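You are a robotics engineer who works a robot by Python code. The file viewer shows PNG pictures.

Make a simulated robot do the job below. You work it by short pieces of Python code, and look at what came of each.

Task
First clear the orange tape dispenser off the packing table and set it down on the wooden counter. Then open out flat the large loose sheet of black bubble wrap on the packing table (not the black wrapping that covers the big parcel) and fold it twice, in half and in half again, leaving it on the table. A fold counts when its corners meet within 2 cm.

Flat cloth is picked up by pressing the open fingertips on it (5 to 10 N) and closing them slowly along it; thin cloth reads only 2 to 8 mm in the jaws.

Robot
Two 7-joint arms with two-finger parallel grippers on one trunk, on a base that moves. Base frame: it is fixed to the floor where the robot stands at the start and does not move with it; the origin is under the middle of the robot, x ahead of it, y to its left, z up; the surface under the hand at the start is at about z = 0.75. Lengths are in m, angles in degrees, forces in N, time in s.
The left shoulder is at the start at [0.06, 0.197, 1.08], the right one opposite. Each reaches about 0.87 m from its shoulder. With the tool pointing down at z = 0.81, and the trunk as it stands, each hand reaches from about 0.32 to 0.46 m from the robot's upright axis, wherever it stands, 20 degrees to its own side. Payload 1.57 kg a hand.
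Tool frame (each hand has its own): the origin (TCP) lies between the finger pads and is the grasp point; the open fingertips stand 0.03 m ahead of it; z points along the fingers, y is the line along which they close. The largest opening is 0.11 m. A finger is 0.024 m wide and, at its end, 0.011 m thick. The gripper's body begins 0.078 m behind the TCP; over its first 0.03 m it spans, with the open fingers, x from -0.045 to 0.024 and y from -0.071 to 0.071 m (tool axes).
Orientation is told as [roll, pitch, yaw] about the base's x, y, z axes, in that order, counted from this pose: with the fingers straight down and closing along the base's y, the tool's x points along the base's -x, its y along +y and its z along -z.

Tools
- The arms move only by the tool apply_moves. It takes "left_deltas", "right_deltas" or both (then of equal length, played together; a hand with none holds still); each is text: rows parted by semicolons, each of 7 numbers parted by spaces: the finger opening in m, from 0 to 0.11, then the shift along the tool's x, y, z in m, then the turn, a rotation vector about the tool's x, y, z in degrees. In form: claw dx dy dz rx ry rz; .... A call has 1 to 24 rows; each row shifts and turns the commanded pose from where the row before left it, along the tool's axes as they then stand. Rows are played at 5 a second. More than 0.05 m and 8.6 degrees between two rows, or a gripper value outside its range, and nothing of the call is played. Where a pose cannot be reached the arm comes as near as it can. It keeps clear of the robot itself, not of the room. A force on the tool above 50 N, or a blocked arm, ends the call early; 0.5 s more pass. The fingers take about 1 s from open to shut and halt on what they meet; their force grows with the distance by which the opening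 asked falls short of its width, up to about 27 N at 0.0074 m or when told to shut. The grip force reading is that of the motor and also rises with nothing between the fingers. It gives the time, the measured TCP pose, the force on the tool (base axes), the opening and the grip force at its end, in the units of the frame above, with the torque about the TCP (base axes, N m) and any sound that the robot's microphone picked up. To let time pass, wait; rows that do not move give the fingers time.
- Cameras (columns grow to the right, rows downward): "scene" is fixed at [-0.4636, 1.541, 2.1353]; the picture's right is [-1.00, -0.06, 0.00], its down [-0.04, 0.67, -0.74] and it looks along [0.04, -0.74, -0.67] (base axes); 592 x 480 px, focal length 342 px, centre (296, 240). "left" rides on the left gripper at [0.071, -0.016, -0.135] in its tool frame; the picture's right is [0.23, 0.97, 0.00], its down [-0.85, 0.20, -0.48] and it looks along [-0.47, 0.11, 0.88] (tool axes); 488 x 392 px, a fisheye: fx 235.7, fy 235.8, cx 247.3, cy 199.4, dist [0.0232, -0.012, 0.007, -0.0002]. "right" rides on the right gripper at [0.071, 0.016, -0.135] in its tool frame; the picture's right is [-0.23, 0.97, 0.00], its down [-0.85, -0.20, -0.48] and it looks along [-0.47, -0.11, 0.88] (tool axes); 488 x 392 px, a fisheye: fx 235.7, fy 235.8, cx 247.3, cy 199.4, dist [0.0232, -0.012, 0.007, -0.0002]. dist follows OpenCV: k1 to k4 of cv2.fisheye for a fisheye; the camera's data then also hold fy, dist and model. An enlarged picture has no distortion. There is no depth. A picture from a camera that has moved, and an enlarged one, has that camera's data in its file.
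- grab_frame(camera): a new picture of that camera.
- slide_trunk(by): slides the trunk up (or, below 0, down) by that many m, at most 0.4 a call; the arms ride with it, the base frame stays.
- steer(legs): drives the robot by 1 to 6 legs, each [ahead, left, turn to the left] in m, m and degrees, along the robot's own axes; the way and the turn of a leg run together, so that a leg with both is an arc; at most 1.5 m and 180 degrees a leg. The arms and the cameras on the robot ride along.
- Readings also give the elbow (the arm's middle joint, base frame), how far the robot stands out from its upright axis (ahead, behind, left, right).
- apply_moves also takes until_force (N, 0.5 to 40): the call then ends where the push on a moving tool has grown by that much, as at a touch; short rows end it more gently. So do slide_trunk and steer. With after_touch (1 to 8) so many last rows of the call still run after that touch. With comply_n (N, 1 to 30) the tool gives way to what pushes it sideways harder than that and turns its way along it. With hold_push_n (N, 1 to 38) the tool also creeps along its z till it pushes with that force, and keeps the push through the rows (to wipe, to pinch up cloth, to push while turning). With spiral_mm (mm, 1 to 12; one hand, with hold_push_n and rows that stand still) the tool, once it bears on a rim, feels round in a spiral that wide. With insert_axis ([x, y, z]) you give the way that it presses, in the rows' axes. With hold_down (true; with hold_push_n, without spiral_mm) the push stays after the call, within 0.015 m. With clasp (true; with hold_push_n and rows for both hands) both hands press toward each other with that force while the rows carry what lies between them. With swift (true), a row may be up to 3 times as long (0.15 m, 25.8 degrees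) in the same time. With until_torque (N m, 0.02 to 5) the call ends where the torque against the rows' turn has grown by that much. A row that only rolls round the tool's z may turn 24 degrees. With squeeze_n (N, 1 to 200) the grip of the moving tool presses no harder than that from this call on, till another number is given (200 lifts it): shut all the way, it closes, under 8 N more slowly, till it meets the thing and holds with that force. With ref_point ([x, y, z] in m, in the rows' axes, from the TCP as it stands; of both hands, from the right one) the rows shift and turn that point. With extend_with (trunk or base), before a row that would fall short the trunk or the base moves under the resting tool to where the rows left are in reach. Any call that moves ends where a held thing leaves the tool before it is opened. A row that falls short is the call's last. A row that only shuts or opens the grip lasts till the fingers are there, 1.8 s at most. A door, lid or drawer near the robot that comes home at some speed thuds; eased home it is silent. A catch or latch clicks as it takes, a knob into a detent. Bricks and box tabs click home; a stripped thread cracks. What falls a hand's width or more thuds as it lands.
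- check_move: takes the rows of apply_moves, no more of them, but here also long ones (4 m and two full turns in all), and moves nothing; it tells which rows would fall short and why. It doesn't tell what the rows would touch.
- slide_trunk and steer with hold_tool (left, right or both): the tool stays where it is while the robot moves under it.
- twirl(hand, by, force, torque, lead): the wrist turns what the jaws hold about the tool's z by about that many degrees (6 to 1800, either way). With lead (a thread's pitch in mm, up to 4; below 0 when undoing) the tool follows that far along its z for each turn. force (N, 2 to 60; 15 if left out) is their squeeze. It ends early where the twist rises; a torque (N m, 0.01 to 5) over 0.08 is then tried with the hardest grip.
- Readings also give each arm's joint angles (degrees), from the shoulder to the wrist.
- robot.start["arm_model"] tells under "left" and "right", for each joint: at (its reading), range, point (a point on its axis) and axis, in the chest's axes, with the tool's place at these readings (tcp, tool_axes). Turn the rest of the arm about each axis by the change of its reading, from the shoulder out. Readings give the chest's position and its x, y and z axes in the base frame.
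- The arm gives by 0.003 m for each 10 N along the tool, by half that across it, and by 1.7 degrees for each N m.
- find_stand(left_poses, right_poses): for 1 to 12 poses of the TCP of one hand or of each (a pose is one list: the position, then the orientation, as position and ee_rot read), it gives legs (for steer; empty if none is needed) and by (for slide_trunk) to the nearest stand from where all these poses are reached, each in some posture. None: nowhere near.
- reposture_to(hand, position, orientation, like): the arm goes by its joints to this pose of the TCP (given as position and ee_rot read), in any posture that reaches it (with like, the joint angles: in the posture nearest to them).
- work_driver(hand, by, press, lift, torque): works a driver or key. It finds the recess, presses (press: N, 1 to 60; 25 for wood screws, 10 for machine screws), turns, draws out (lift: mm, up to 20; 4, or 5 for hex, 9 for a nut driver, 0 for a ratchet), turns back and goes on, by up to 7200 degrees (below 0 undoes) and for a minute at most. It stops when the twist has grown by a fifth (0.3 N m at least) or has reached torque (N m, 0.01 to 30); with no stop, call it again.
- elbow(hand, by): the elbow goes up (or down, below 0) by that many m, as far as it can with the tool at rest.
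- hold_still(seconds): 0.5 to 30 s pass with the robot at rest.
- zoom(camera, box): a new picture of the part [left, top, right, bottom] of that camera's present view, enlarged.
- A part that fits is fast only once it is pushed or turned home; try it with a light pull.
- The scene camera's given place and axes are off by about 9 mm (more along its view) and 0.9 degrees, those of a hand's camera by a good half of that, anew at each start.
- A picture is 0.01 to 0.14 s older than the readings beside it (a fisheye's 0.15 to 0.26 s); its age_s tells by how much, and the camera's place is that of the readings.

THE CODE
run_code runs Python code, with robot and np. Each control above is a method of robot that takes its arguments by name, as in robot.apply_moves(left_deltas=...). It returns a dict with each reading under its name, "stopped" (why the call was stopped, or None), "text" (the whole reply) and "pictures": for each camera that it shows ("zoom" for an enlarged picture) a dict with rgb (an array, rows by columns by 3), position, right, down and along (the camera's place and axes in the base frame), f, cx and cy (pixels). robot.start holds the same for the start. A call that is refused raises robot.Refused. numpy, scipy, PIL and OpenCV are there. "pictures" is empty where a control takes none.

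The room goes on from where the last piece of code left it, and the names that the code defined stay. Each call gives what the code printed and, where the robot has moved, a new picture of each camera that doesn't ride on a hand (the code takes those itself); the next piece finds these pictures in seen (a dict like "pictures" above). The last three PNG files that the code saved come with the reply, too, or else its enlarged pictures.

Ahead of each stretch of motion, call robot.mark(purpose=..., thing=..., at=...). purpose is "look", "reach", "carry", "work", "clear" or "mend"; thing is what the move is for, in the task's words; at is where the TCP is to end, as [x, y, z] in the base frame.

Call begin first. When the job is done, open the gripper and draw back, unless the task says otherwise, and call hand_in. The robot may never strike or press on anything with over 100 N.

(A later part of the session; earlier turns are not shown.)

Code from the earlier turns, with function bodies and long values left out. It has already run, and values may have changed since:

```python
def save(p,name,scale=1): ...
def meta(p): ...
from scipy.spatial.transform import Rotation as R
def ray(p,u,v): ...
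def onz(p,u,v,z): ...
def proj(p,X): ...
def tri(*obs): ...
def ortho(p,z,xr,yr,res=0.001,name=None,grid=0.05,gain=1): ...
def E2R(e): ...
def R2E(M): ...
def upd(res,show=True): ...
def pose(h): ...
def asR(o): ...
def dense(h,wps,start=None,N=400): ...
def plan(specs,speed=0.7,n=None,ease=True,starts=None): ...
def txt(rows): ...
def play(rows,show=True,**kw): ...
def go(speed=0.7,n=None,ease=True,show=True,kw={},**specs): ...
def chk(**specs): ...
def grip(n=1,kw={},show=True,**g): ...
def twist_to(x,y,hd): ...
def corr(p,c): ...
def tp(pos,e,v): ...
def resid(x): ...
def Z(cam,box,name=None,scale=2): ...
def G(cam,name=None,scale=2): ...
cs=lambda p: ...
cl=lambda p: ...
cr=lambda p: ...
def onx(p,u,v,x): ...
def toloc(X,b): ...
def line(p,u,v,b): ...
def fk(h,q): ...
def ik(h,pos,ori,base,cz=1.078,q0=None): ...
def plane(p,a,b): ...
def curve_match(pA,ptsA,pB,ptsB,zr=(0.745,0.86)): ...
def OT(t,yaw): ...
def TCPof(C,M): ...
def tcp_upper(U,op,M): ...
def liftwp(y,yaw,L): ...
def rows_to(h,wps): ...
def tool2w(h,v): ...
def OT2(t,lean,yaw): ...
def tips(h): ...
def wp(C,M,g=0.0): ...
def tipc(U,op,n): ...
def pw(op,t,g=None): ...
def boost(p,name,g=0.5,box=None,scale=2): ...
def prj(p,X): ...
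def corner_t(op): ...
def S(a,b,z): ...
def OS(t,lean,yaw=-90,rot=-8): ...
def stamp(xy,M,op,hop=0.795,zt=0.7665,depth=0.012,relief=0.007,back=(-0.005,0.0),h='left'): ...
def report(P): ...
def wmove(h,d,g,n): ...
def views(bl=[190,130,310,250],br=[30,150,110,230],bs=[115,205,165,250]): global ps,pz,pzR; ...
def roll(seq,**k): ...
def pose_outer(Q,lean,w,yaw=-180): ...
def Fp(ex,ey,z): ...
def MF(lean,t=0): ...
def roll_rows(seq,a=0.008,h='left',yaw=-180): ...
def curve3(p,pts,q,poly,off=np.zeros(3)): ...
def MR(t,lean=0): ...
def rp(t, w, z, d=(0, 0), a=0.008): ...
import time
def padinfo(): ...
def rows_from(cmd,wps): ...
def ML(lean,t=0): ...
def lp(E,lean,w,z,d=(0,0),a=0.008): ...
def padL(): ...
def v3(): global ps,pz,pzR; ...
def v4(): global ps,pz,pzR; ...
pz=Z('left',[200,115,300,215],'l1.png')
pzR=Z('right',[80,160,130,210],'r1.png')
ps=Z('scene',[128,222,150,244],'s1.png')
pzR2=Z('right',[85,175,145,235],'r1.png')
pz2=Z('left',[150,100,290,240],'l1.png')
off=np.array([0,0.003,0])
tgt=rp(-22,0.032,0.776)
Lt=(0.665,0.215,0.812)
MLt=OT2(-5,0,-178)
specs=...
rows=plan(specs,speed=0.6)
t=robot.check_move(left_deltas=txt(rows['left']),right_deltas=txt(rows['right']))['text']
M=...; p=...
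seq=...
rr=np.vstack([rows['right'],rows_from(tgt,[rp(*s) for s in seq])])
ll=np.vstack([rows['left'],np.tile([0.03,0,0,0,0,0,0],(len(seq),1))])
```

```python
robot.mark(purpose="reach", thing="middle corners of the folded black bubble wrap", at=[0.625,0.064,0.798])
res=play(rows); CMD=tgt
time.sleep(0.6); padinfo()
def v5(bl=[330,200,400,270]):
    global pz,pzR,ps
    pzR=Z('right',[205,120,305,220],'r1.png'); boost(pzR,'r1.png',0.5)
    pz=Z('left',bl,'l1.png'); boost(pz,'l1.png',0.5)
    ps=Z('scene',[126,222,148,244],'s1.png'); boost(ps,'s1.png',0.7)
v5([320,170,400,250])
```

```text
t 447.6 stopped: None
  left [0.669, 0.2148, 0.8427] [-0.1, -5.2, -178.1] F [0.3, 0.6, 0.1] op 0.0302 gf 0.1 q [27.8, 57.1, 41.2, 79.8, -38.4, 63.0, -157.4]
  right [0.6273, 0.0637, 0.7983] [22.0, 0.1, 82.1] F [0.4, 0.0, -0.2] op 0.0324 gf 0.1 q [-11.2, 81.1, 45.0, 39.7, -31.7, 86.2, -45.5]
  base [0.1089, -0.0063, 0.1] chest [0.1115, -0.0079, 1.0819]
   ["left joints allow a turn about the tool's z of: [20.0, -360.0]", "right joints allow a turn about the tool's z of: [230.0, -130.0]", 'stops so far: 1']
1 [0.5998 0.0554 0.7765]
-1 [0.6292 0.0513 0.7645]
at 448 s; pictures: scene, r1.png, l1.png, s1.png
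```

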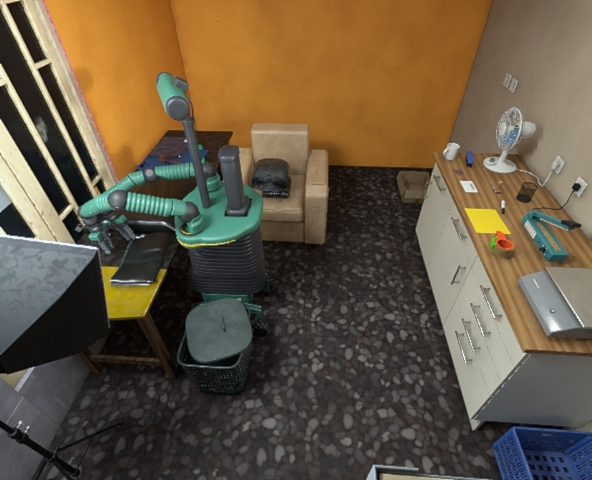

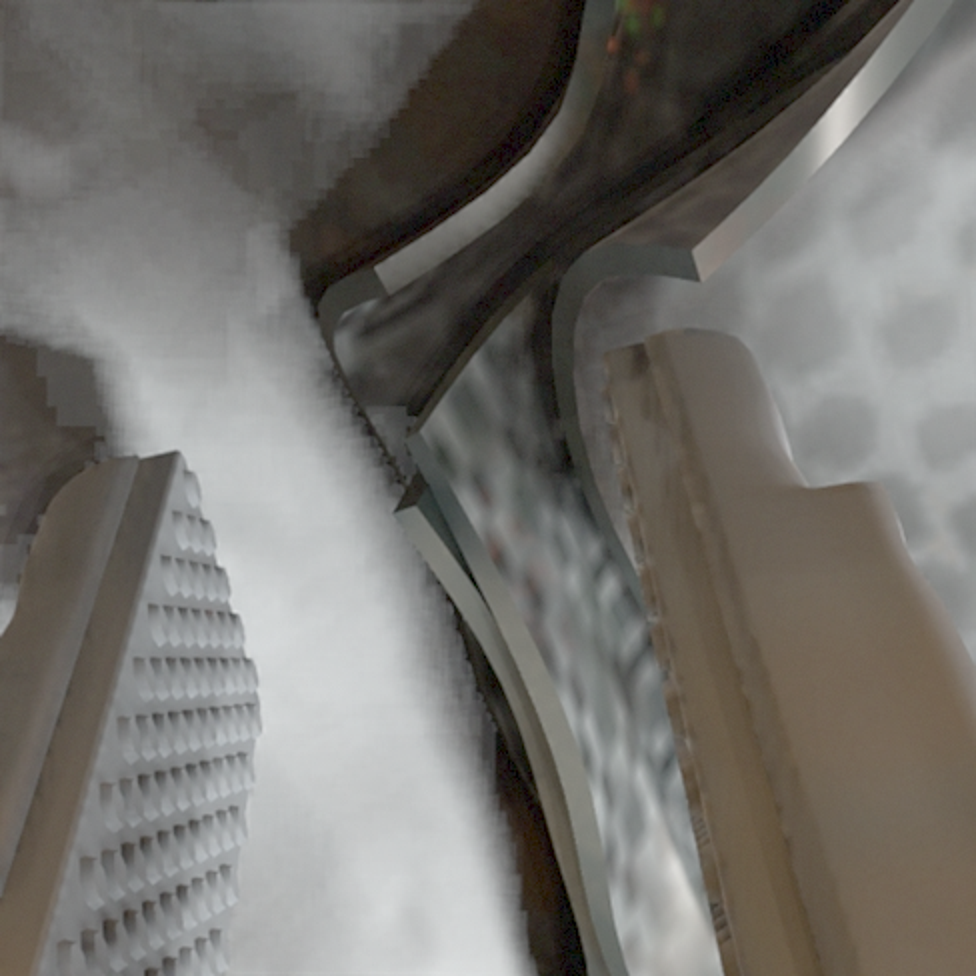

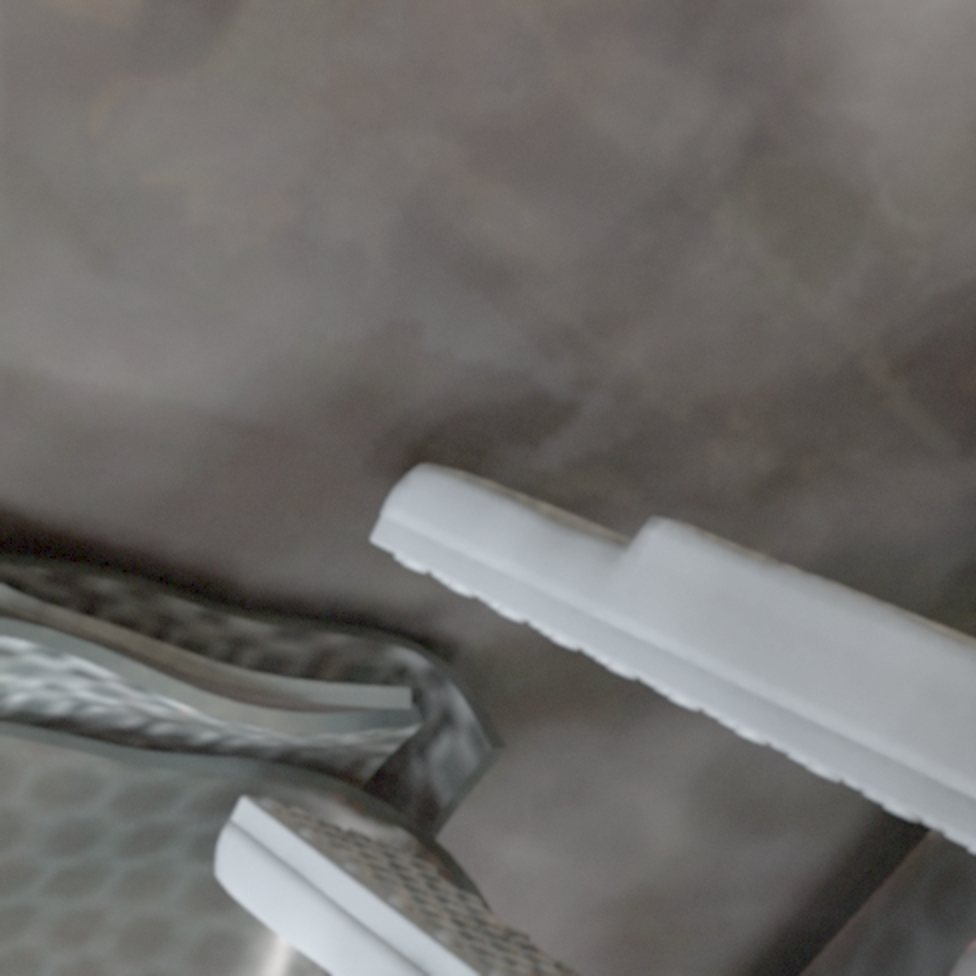

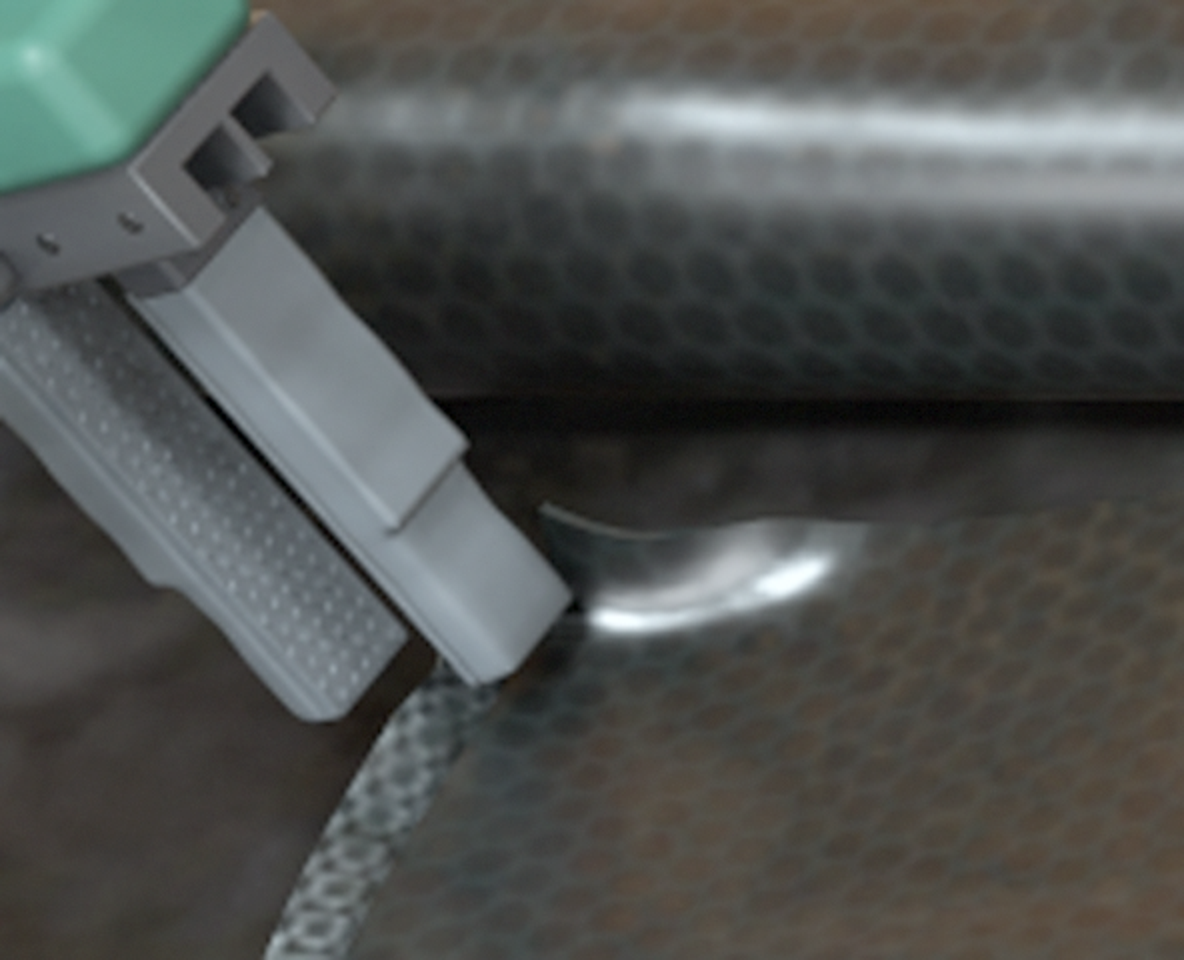

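```python
O={'L1':((490,742),(381,280)),'L2':((411,697),(405,505)),'L3':((420,720),(412,432))}
for k,(a,b) in O.items(): print(k,tri((pz,a[0]/2,a[1]/2),(pzR,b[0]/2,b[1]/2)))
p,M=pose('right'); M=asR(M); w=0.0324
for sg,uv in ((1,(607,353)),(-1,(180,452))):
    X=p+M@np.array([0.012,sg*w/2,0.03]); print('pad -y corner',np.round(X,4),'seen by right cam at',np.round(onz(pzR,uv[0]/2,uv[1]/2,X[2]),4))
for sg,uv in ((1,(243,797)),(-1,(371,541))):
    X=p+M@np.array([-0.012,sg*w/2,0.03]); print('pad +y corner',np.round(X,4),'seen by left cam at',np.round(onz(pz,uv[0]/2,uv[1]/2,X[2]),4))
for k,uv,z in (('L3',(412,432),0.767),('L2',(405,505),0.7708),('L1',(381,280),0.7678),('L4',(695,265),0.7947),('L4 edge',(565,400),0.77)):
    print(k,np.round(onz(pzR,uv[0]/2,uv[1]/2,z),4))
```

```text
L1 (array([0.6108, 0.0471, 0.7676]), [0.0007, 0.0007])
L2 (array([0.6171, 0.0632, 0.7711]), [0.0009, 0.0009])
L3 (array([0.6134, 0.0588, 0.7695]), [0.0004, 0.0004])
pad -y corner [0.5996 0.0554 0.7766] seen by right cam at [0.5979 0.058  0.7766]
pad -y corner [0.6294 0.0512 0.7644] seen by right cam at [0.6299 0.0533 0.7644]
pad +y corner [0.6029 0.0792 0.7765] seen by left cam at [0.6024 0.0786 0.7765]
pad +y corner [0.6327 0.075  0.7644] seen by left cam at [0.6336 0.0744 0.7644]
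L3 [0.6124 0.06   0.767 ]
L2 [0.6162 0.0637 0.7708]
L1 [0.6102 0.0473 0.7678]
L4 [0.5963 0.0479 0.7947]
L4 edge [0.6003 0.0626 0.77  ]
at 448 s; pictures: none, as the robot has not moved
```

```python
robot.mark(purpose="work", thing="middle corners of the folded black bubble wrap", at=[0.608,0.066,0.796])
Ein=np.array([0.5978,0.0675,0])
seq=[(-22,0.026,0.772),(-20,0.0205,0.7695),(-16,0.0168,0.768),(-10,0.0134,0.767)]
W=[rp(*s) for s in seq]
r=rows_from(CMD,W); CMD=W[-1]
res=play({'right':r}); time.sleep(0.6); padinfo(); v5([325,195,395,265])
```

```text
t 449.0 stopped: None
  left [0.6692, 0.2148, 0.8425] [-0.1, -5.5, -178.2] F [0.1, -0.2, -0.2] op 0.0302 gf 0.0 q [27.8, 57.2, 41.2, 79.8, -38.4, 63.1, -157.4]
  right [0.6118, 0.0649, 0.7962] [10.0, 0.0, 81.9] F [0.3, -0.1, 0.5] op 0.0125 gf 0.4 q [-6.5, 68.0, 42.2, 68.9, -36.7, 64.7, -33.4]
  base [0.1089, -0.0063, 0.1] chest [0.1116, -0.0079, 1.0819]
   ["right joints allow a turn about the tool's z of: [210.0, -150.0]", 'stops so far: 1']
1 [0.5984 0.0547 0.7678]
-1 [0.6115 0.0528 0.7655]
at 449 s; pictures: scene, r1.png, l1.png, s1.png
```

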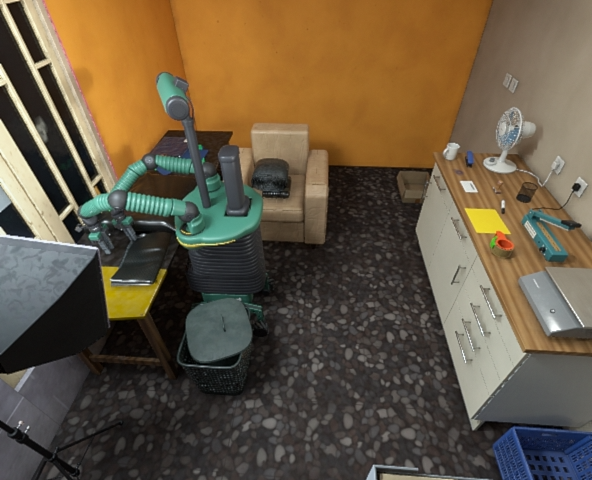

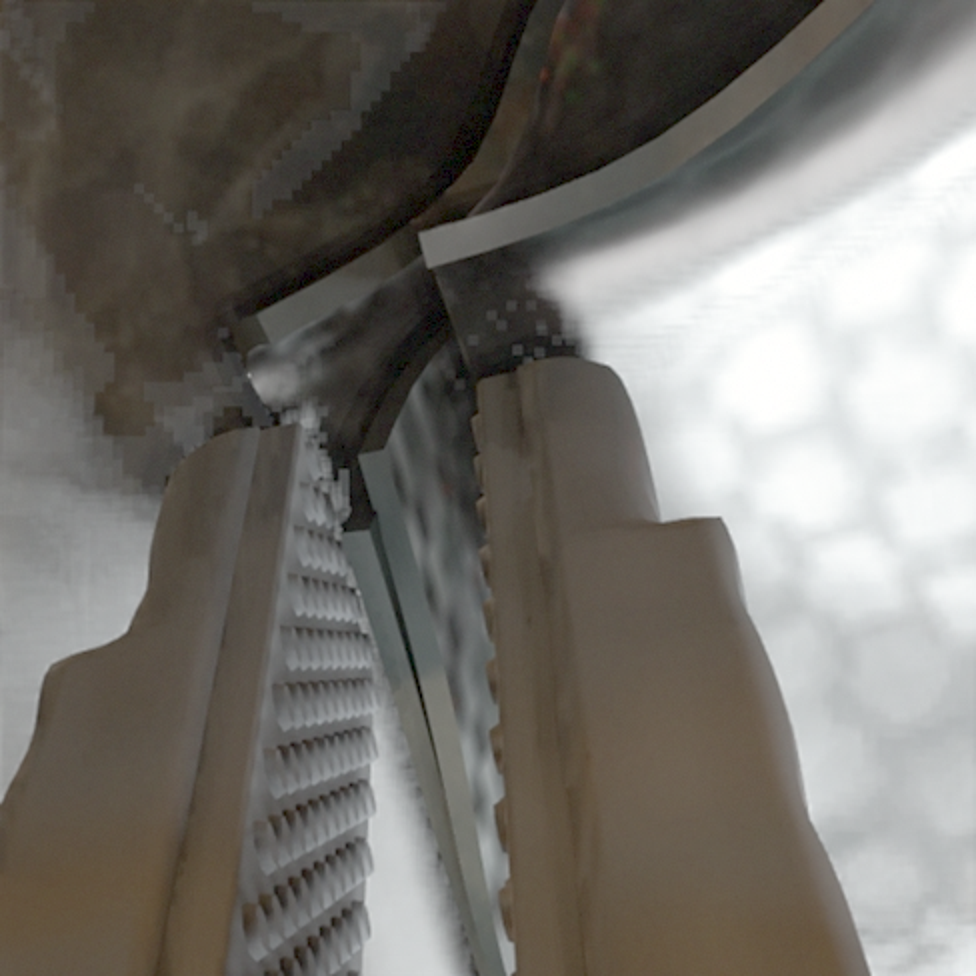

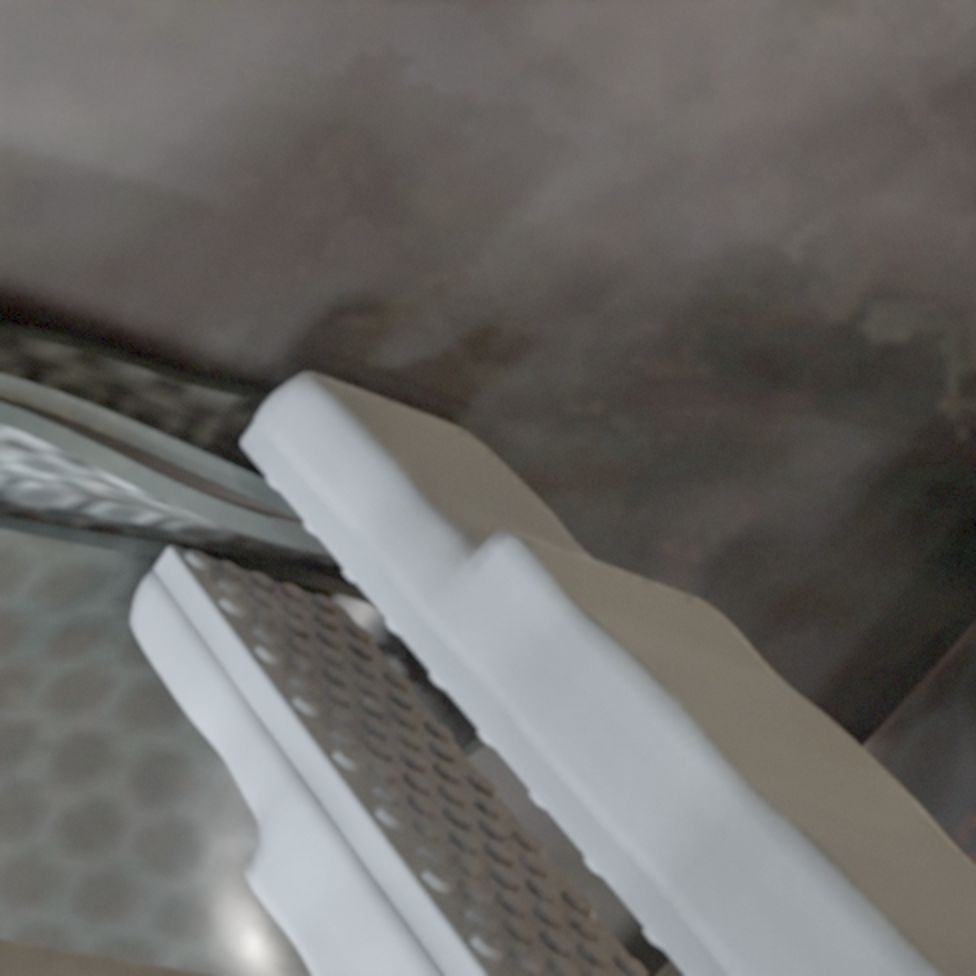

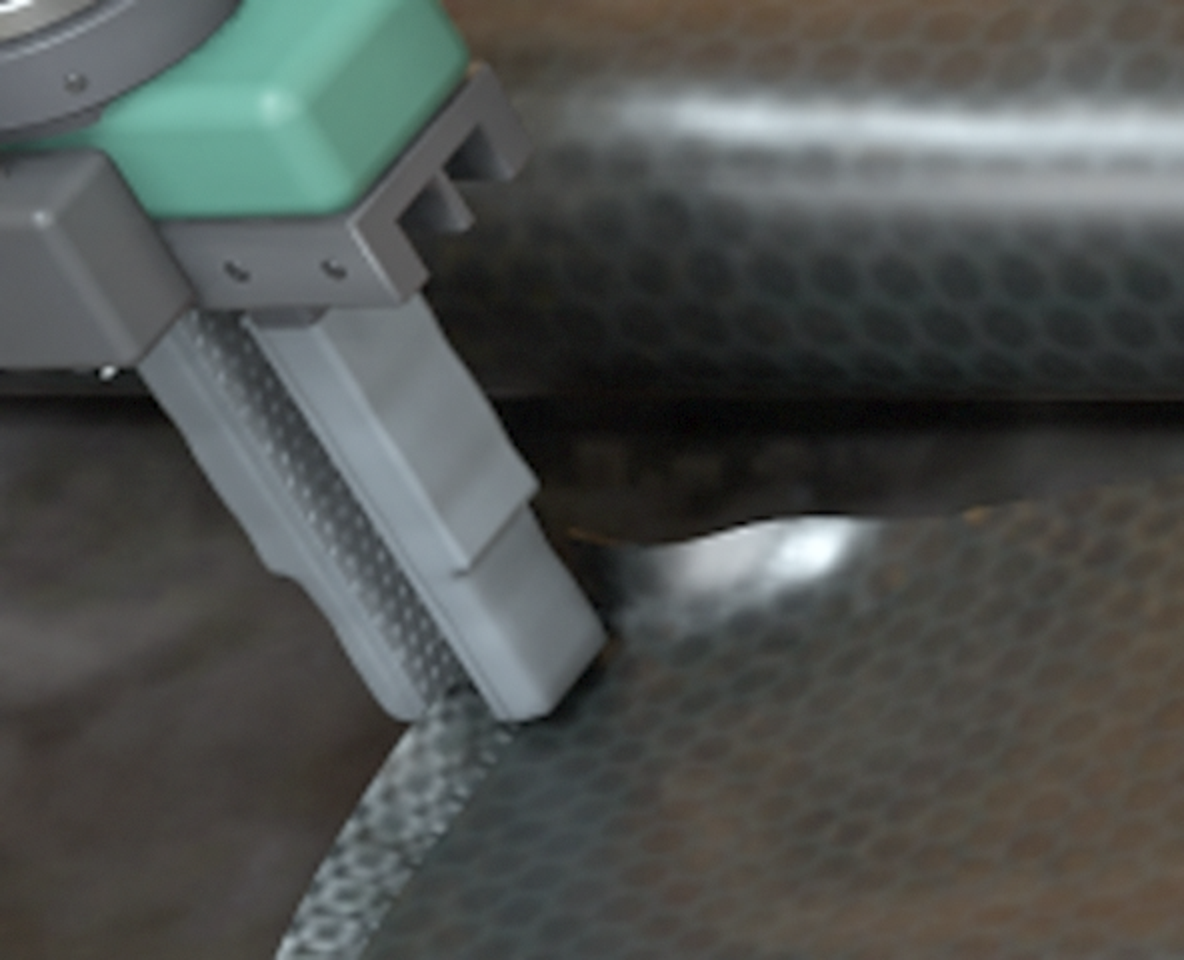

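```python
for k,uv in (('L3',(371,452)),('L2',(357,531)),('L1',(265,330)),('L4',(425,250)),('L4 edge',(475,370)),('L3 right edge',(420,370)),('L3 right edge',(455,335))):
    print(k,[np.round(onz(pzR,uv[0]/2,uv[1]/2,z),4).tolist() for z in ((0.760,0.765,0.770,0.775) if k!='L4' else (0.785,0.79,0.795))])
curve3(pz,[(0,412),(60,432),(120,465),(180,500),(240,523),(300,538)],pzR,[(371,452),(395,560),(425,680),(460,820),(492,970),(520,1100),(560,1300)],off=np.array([0,0.002,0]))
curve3(pz,[(0,380),(60,400),(120,428),(180,460),(240,488),(280,503)],pzR,[(357,531),(380,610),(408,700),(445,830),(480,970),(510,1100),(550,1300)],off=np.array([0,0.002,0]))
```

```text
L3 [[0.6051, 0.0618, 0.76], [0.6052, 0.06, 0.765], [0.6052, 0.0582, 0.77], [0.6053, 0.0564, 0.775]]
L2 [[0.6088, 0.0676, 0.76], [0.6087, 0.0656, 0.765], [0.6087, 0.0637, 0.77], [0.6086, 0.0617, 0.775]]
L1 [[0.6091, 0.0489, 0.76], [0.609, 0.0475, 0.765], [0.6089, 0.0461, 0.77], [0.6089, 0.0446, 0.775]]
L4 [[0.5967, 0.0412, 0.785], [0.597, 0.0398, 0.79], [0.5974, 0.0384, 0.795]]
L4 edge [[0.5948, 0.0589, 0.76], [0.5951, 0.0572, 0.765], [0.5955, 0.0555, 0.77], [0.5958, 0.0538, 0.775]]
L3 right edge [[0.5989, 0.057, 0.76], [0.5991, 0.0554, 0.765], [0.5994, 0.0537, 0.77], [0.5996, 0.0521, 0.775]]
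L3 right edge [[0.5952, 0.0555, 0.76], [0.5956, 0.0539, 0.765], [0.5959, 0.0523, 0.77], [0.5962, 0.0507, 0.775]]
(0, 412) [0.6137 0.1077 0.769 ] 0.7
(60, 432) [0.6122 0.0997 0.768 ] 0.6
(120, 465) [0.6111 0.0929 0.77  ] 0.7
(180, 500) [0.6101 0.0863 0.7725] 0.6
(240, 523) [0.609  0.0788 0.7727] 0.7
(300, 538) [0.6076 0.0704 0.7712] 0.8
(0, 380) [0.6142 0.1064 0.764 ] 0.9
(60, 400) [0.6129 0.0986 0.7632] 0.6
(120, 428) [0.6119 0.0914 0.7645] 0.6
(180, 460) [0.6112 0.0849 0.767 ] 0.7
(240, 488) [0.6104 0.0779 0.7685] 0.5
(280, 503) [0.6098 0.073  0.7687] 0.8
at 449 s; pictures: none, as the robot has not moved
```

```python
seq=[(-7,0.017,0.768,(-0.0035,0)),(-3,0.0205,0.766,(-0.007,0)),(2,0.0205,0.762,(-0.007,0)),(3.5,0.0205,0.7585,(-0.007,0))]
W=[rp(*s) for s in seq]
r=rows_from(CMD,W); CMD=W[-1]
res=play({'right':r}); time.sleep(0.6); padinfo(); v5([325,195,395,265])
```

```text
t 450.3 stopped: None
  left [0.6685, 0.2147, 0.8423] [-0.1, -5.3, -178.1] F [0.8, -0.3, 0.8] op 0.0302 gf 0.0 q [27.8, 57.2, 41.1, 79.8, -38.4, 63.0, -157.4]
  right [0.5988, 0.0662, 0.7936] [-3.4, 0.0, 82.0] F [-0.2, -0.5, 4.2] op 0.0205 gf 0.1 q [-8.4, 58.7, 37.9, 86.9, -47.9, 48.6, -17.2]
  base [0.1089, -0.0063, 0.1] chest [0.1107, -0.0086, 1.0808]
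   ["right joints allow a turn about the tool's z of: [140.0, -160.0]", 'stops so far: 1']
1 [0.5888 0.0555 0.763 ]
-1 [0.609  0.0526 0.7643]
at 450 s; pictures: scene, r1.png, l1.png, s1.png
```

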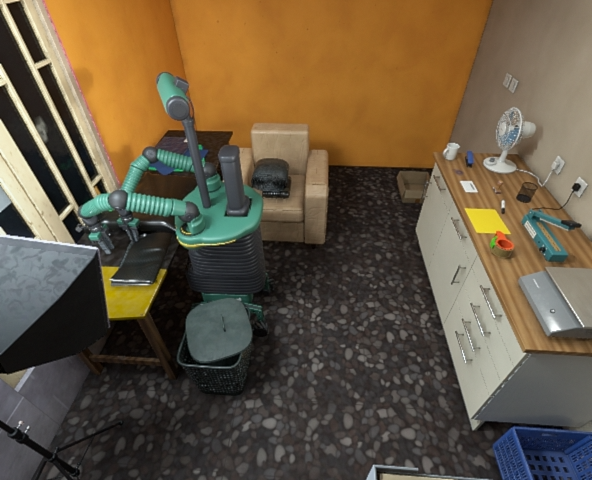

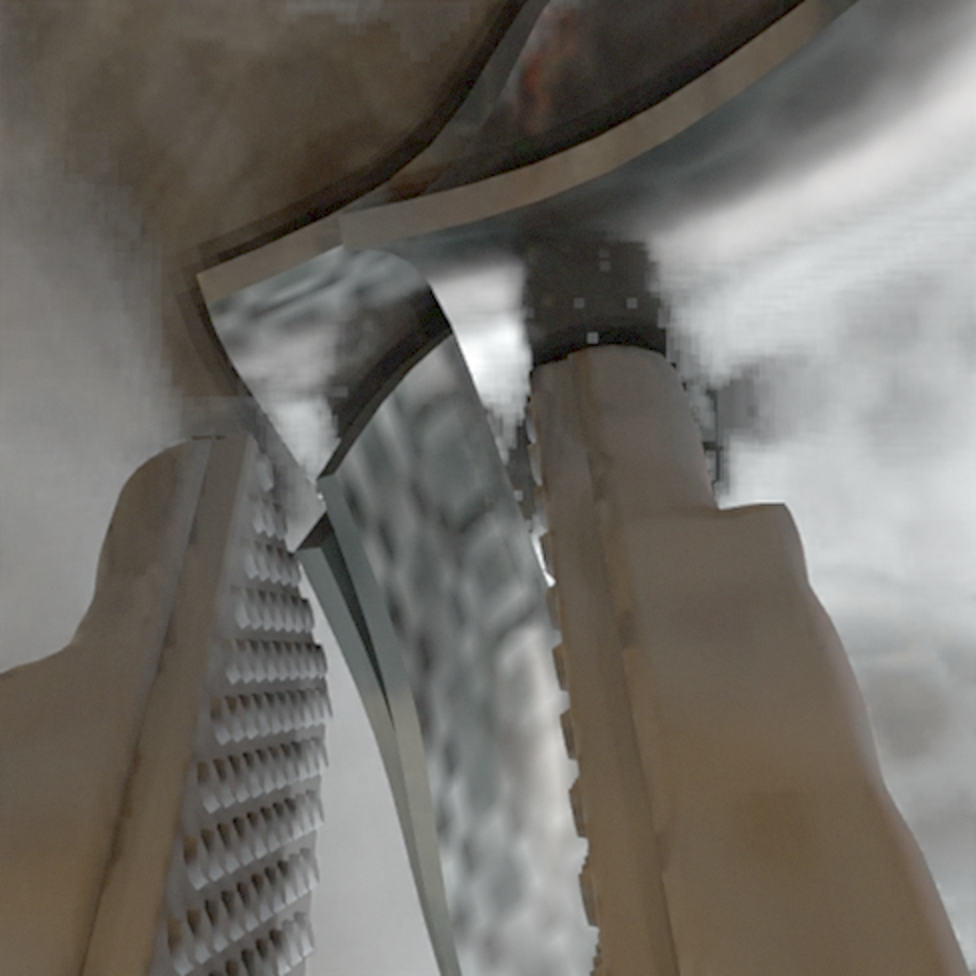

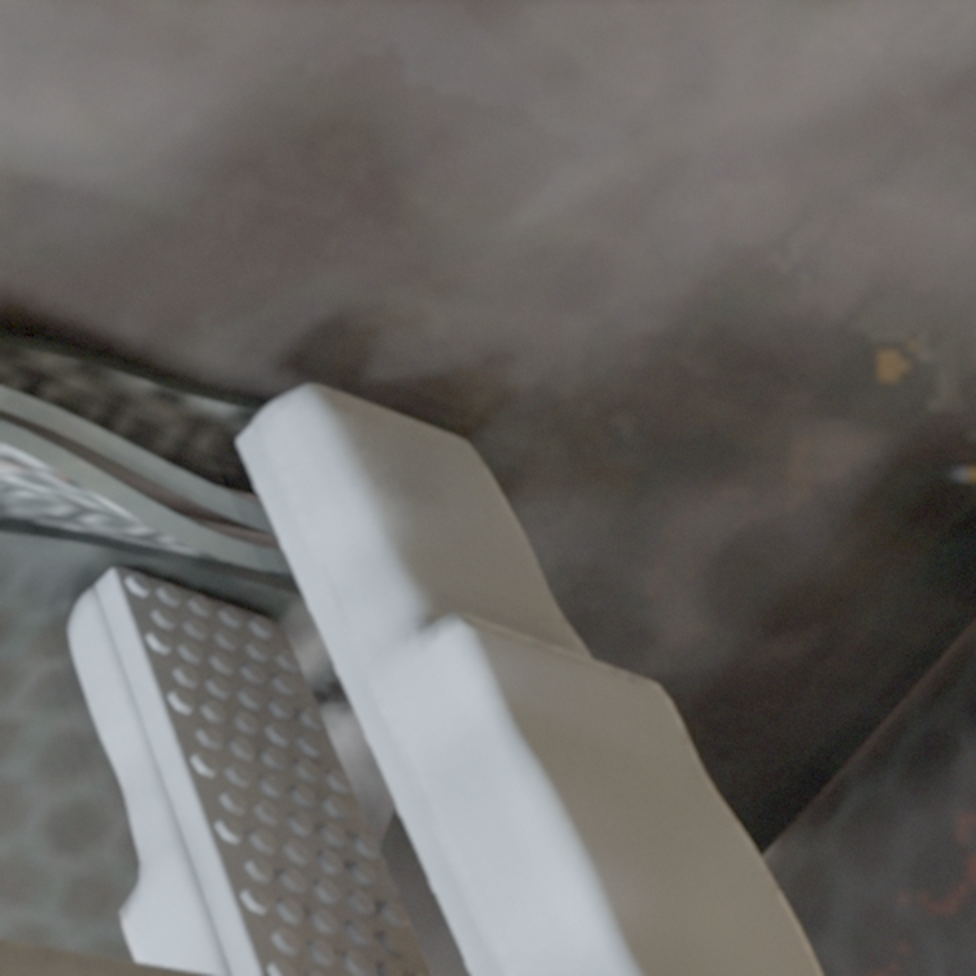

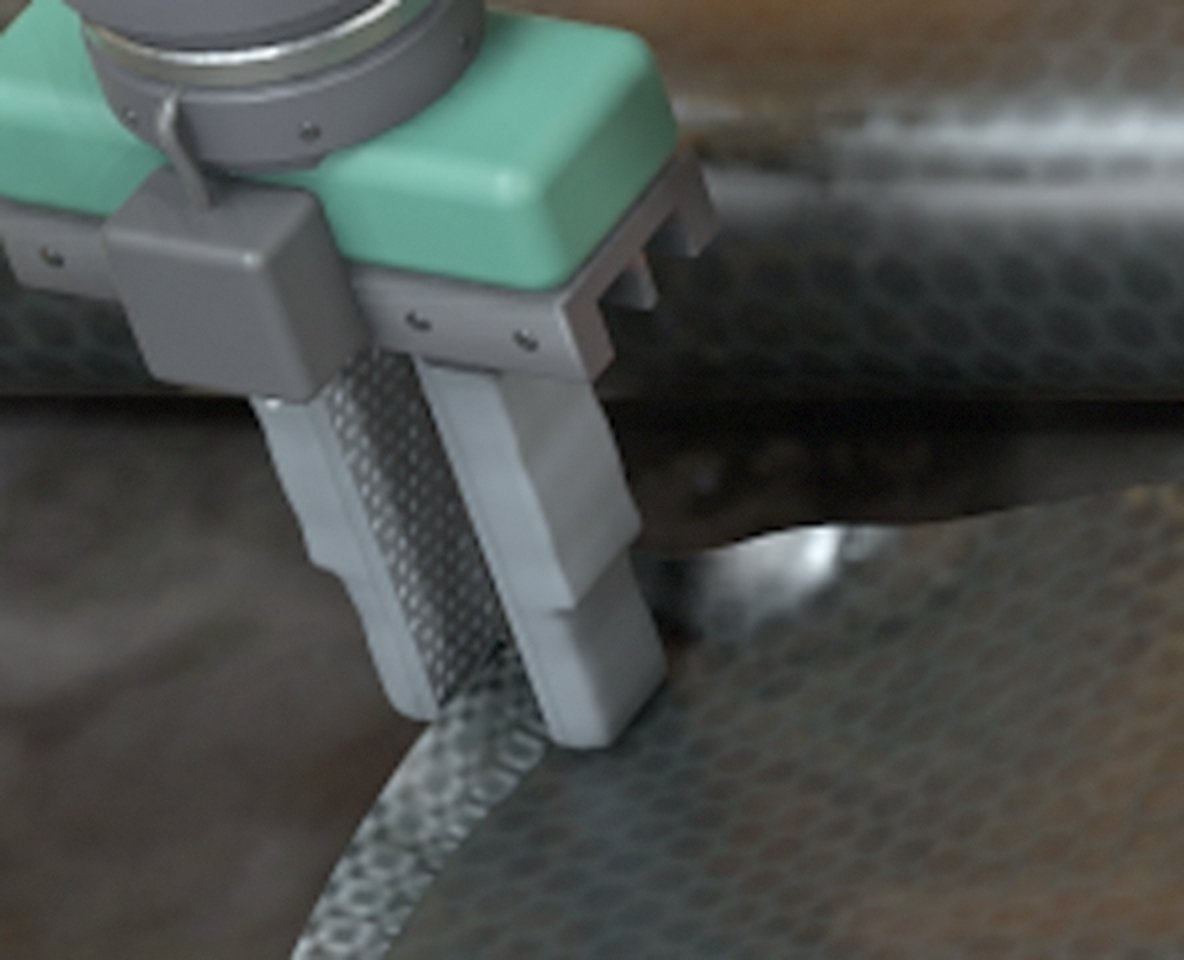

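```python
d=(-0.0065,0)
seq=[(6,0.017,0.757,d),(10,0.0138,0.7565,d),(15,0.0106,0.7565,d),(21,0.0074,0.7565,d)]
W=[rp(*s) for s in seq]
r=rows_from(CMD,W); CMD=W[-1]
res=play({'right':r}); time.sleep(0.6); padinfo(); v5([325,195,395,265])
```

```text
t 451.6 stopped: None
  left [0.666, 0.2149, 0.8426] [-0.1, -5.3, -178.1] F [-0.1, 0.2, 0.2] op 0.0302 gf 0.1 q [27.7, 57.3, 41.1, 79.6, -38.4, 63.1, -157.4]
  right [0.5821, 0.0707, 0.7944] [-20.8, -0.2, 82.0] F [1.3, -1.1, 11.5] op 0.0069 gf 0.0 q [-24.2, 48.4, 21.6, 103.4, -67.9, 33.1, 14.5]
  base [0.1089, -0.0063, 0.1] chest [0.1104, -0.0084, 1.0807]
   ["right joints allow a turn about the tool's z of: [20.0, -190.0]", 'stops so far: 1']
1 [0.5876 0.0579 0.765 ]
-1 [0.5944 0.0569 0.7676]
at 452 s; pictures: scene, r1.png, l1.png, s1.png
```

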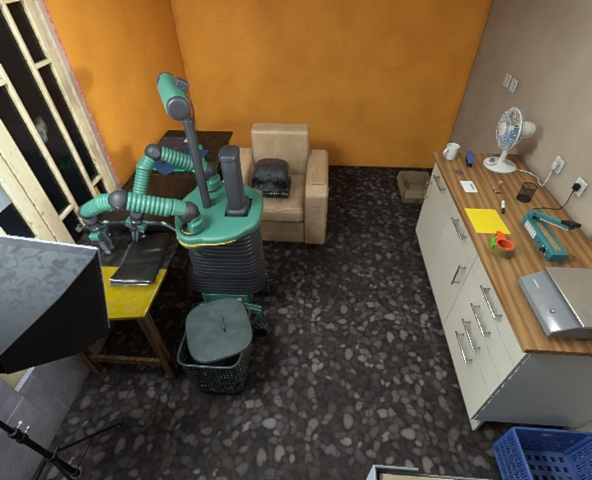

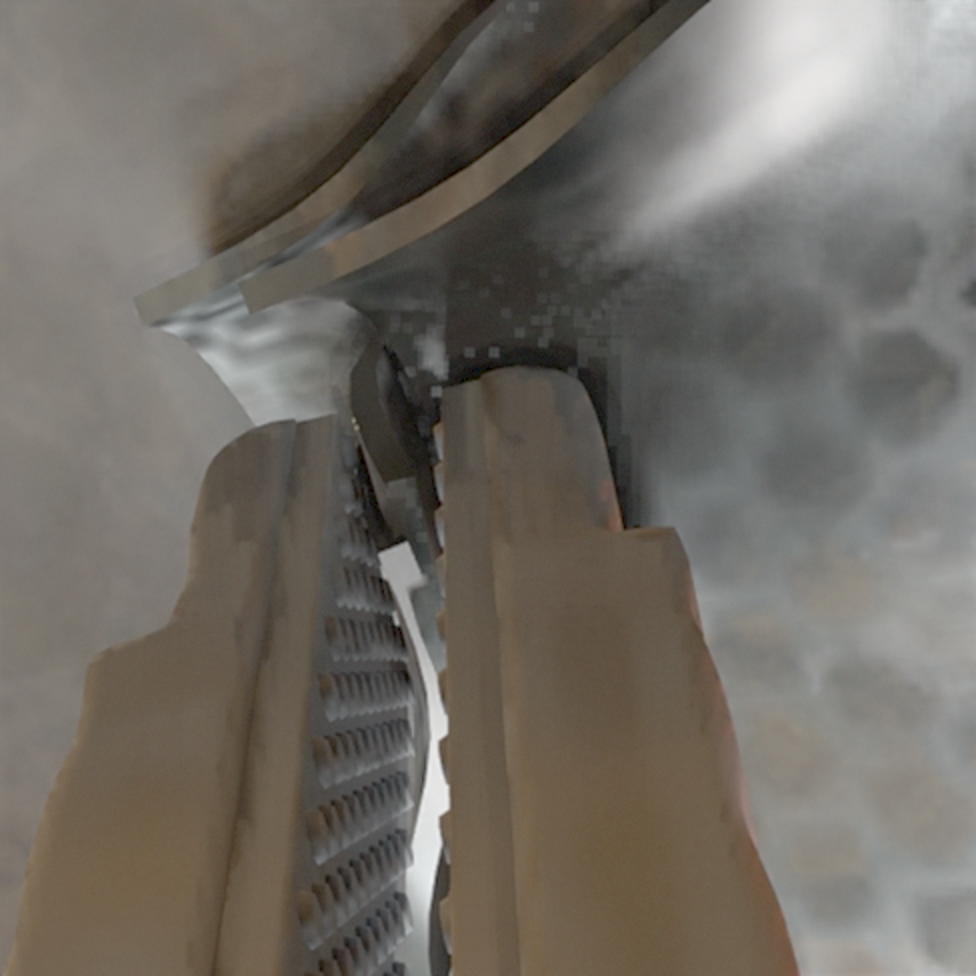

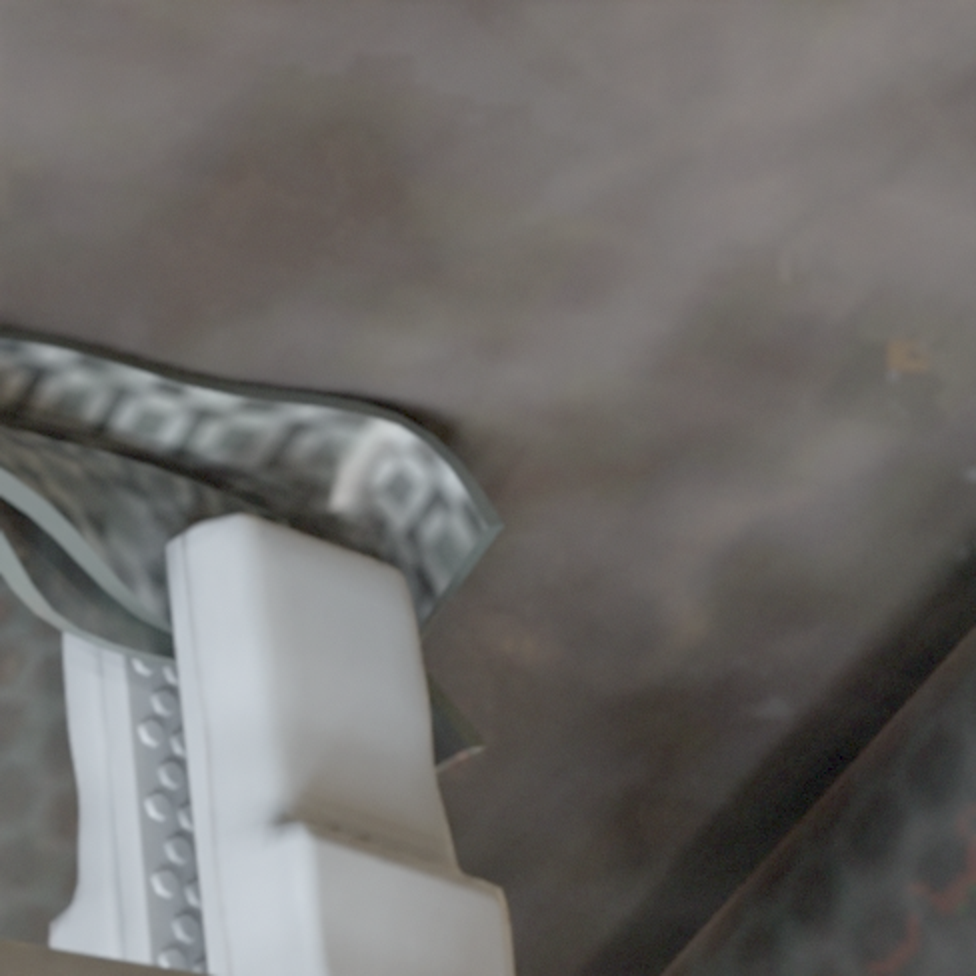

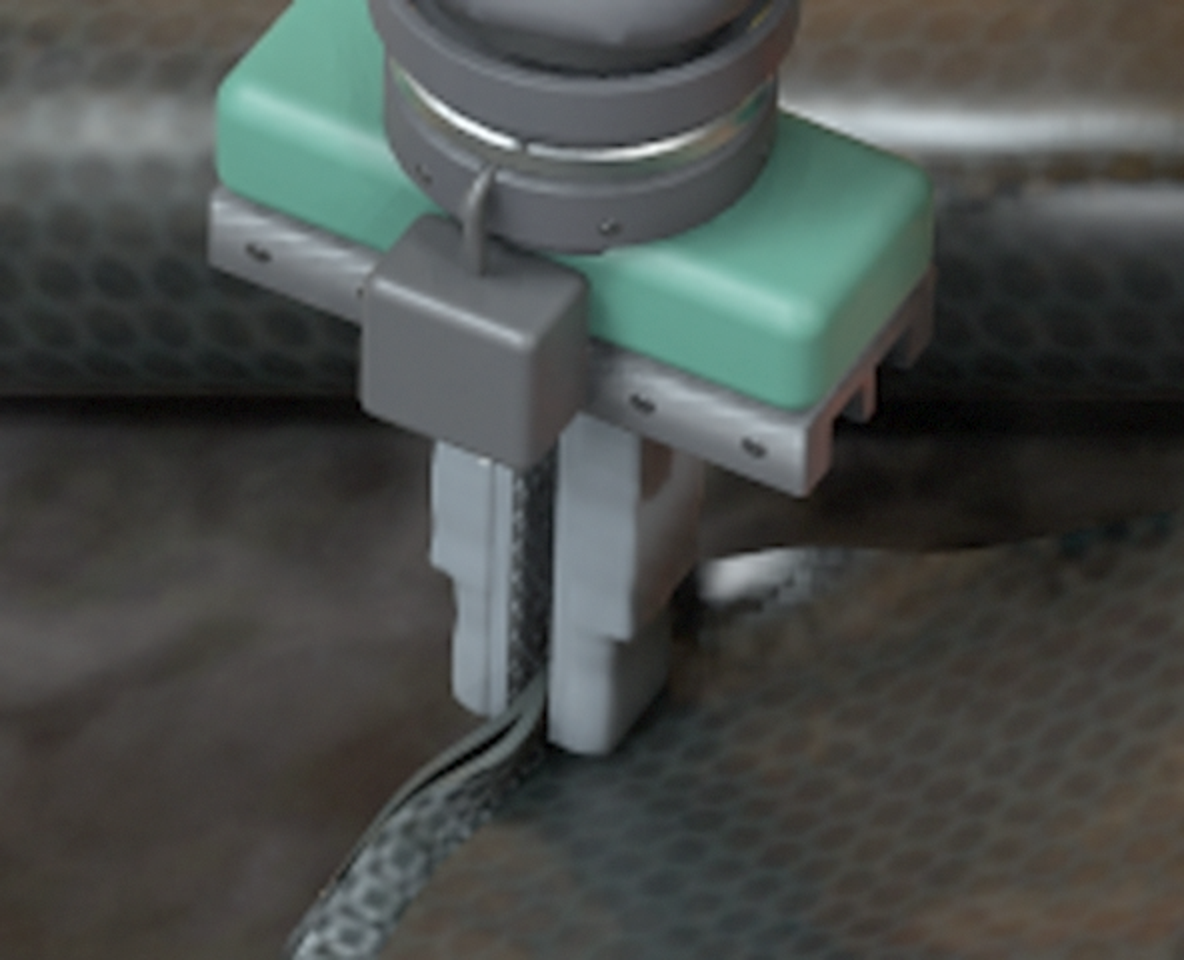

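```python
seq=[(26,0.004,0.7565,d),(31,0.004,0.7565,d),(34,0.004,0.7565,d)]
W=[rp(*s) for s in seq]
r=rows_from(CMD,W)
t=robot.check_move(right_deltas=txt(r))['text']; print(t[:300])
if t.startswith('every'):
    CMD=W[-1]
    res=play({'right':r}); time.sleep(0.6); padinfo(); v5([325,195,395,265])
```

```text
every row is in reach
t 453.3 stopped: None
  left [0.6657, 0.215, 0.843] [-0.1, -5.3, -178.1] F [-0.7, -0.4, -0.8] op 0.0302 gf 0.1 q [27.7, 57.3, 41.1, 79.5, -38.4, 63.2, -157.4]
  right [0.5752, 0.0713, 0.7942] [-34.3, -0.2, 81.9] F [0.2, -0.7, 14.6] op 0.0057 gf 4.7 q [-27.1, 49.8, 24.5, 111.2, -97.6, 43.2, 46.9]
  base [0.1089, -0.0063, 0.1] chest [0.1099, -0.0082, 1.0803]
   ["right joints allow a turn about the tool's z of: [130.0, 0.0]", 'stops so far: 1']
1 [0.5886 0.0574 0.7682]
-1 [0.5919 0.0569 0.7705]
at 453 s; pictures: scene, r1.png, l1.png, s1.png
```

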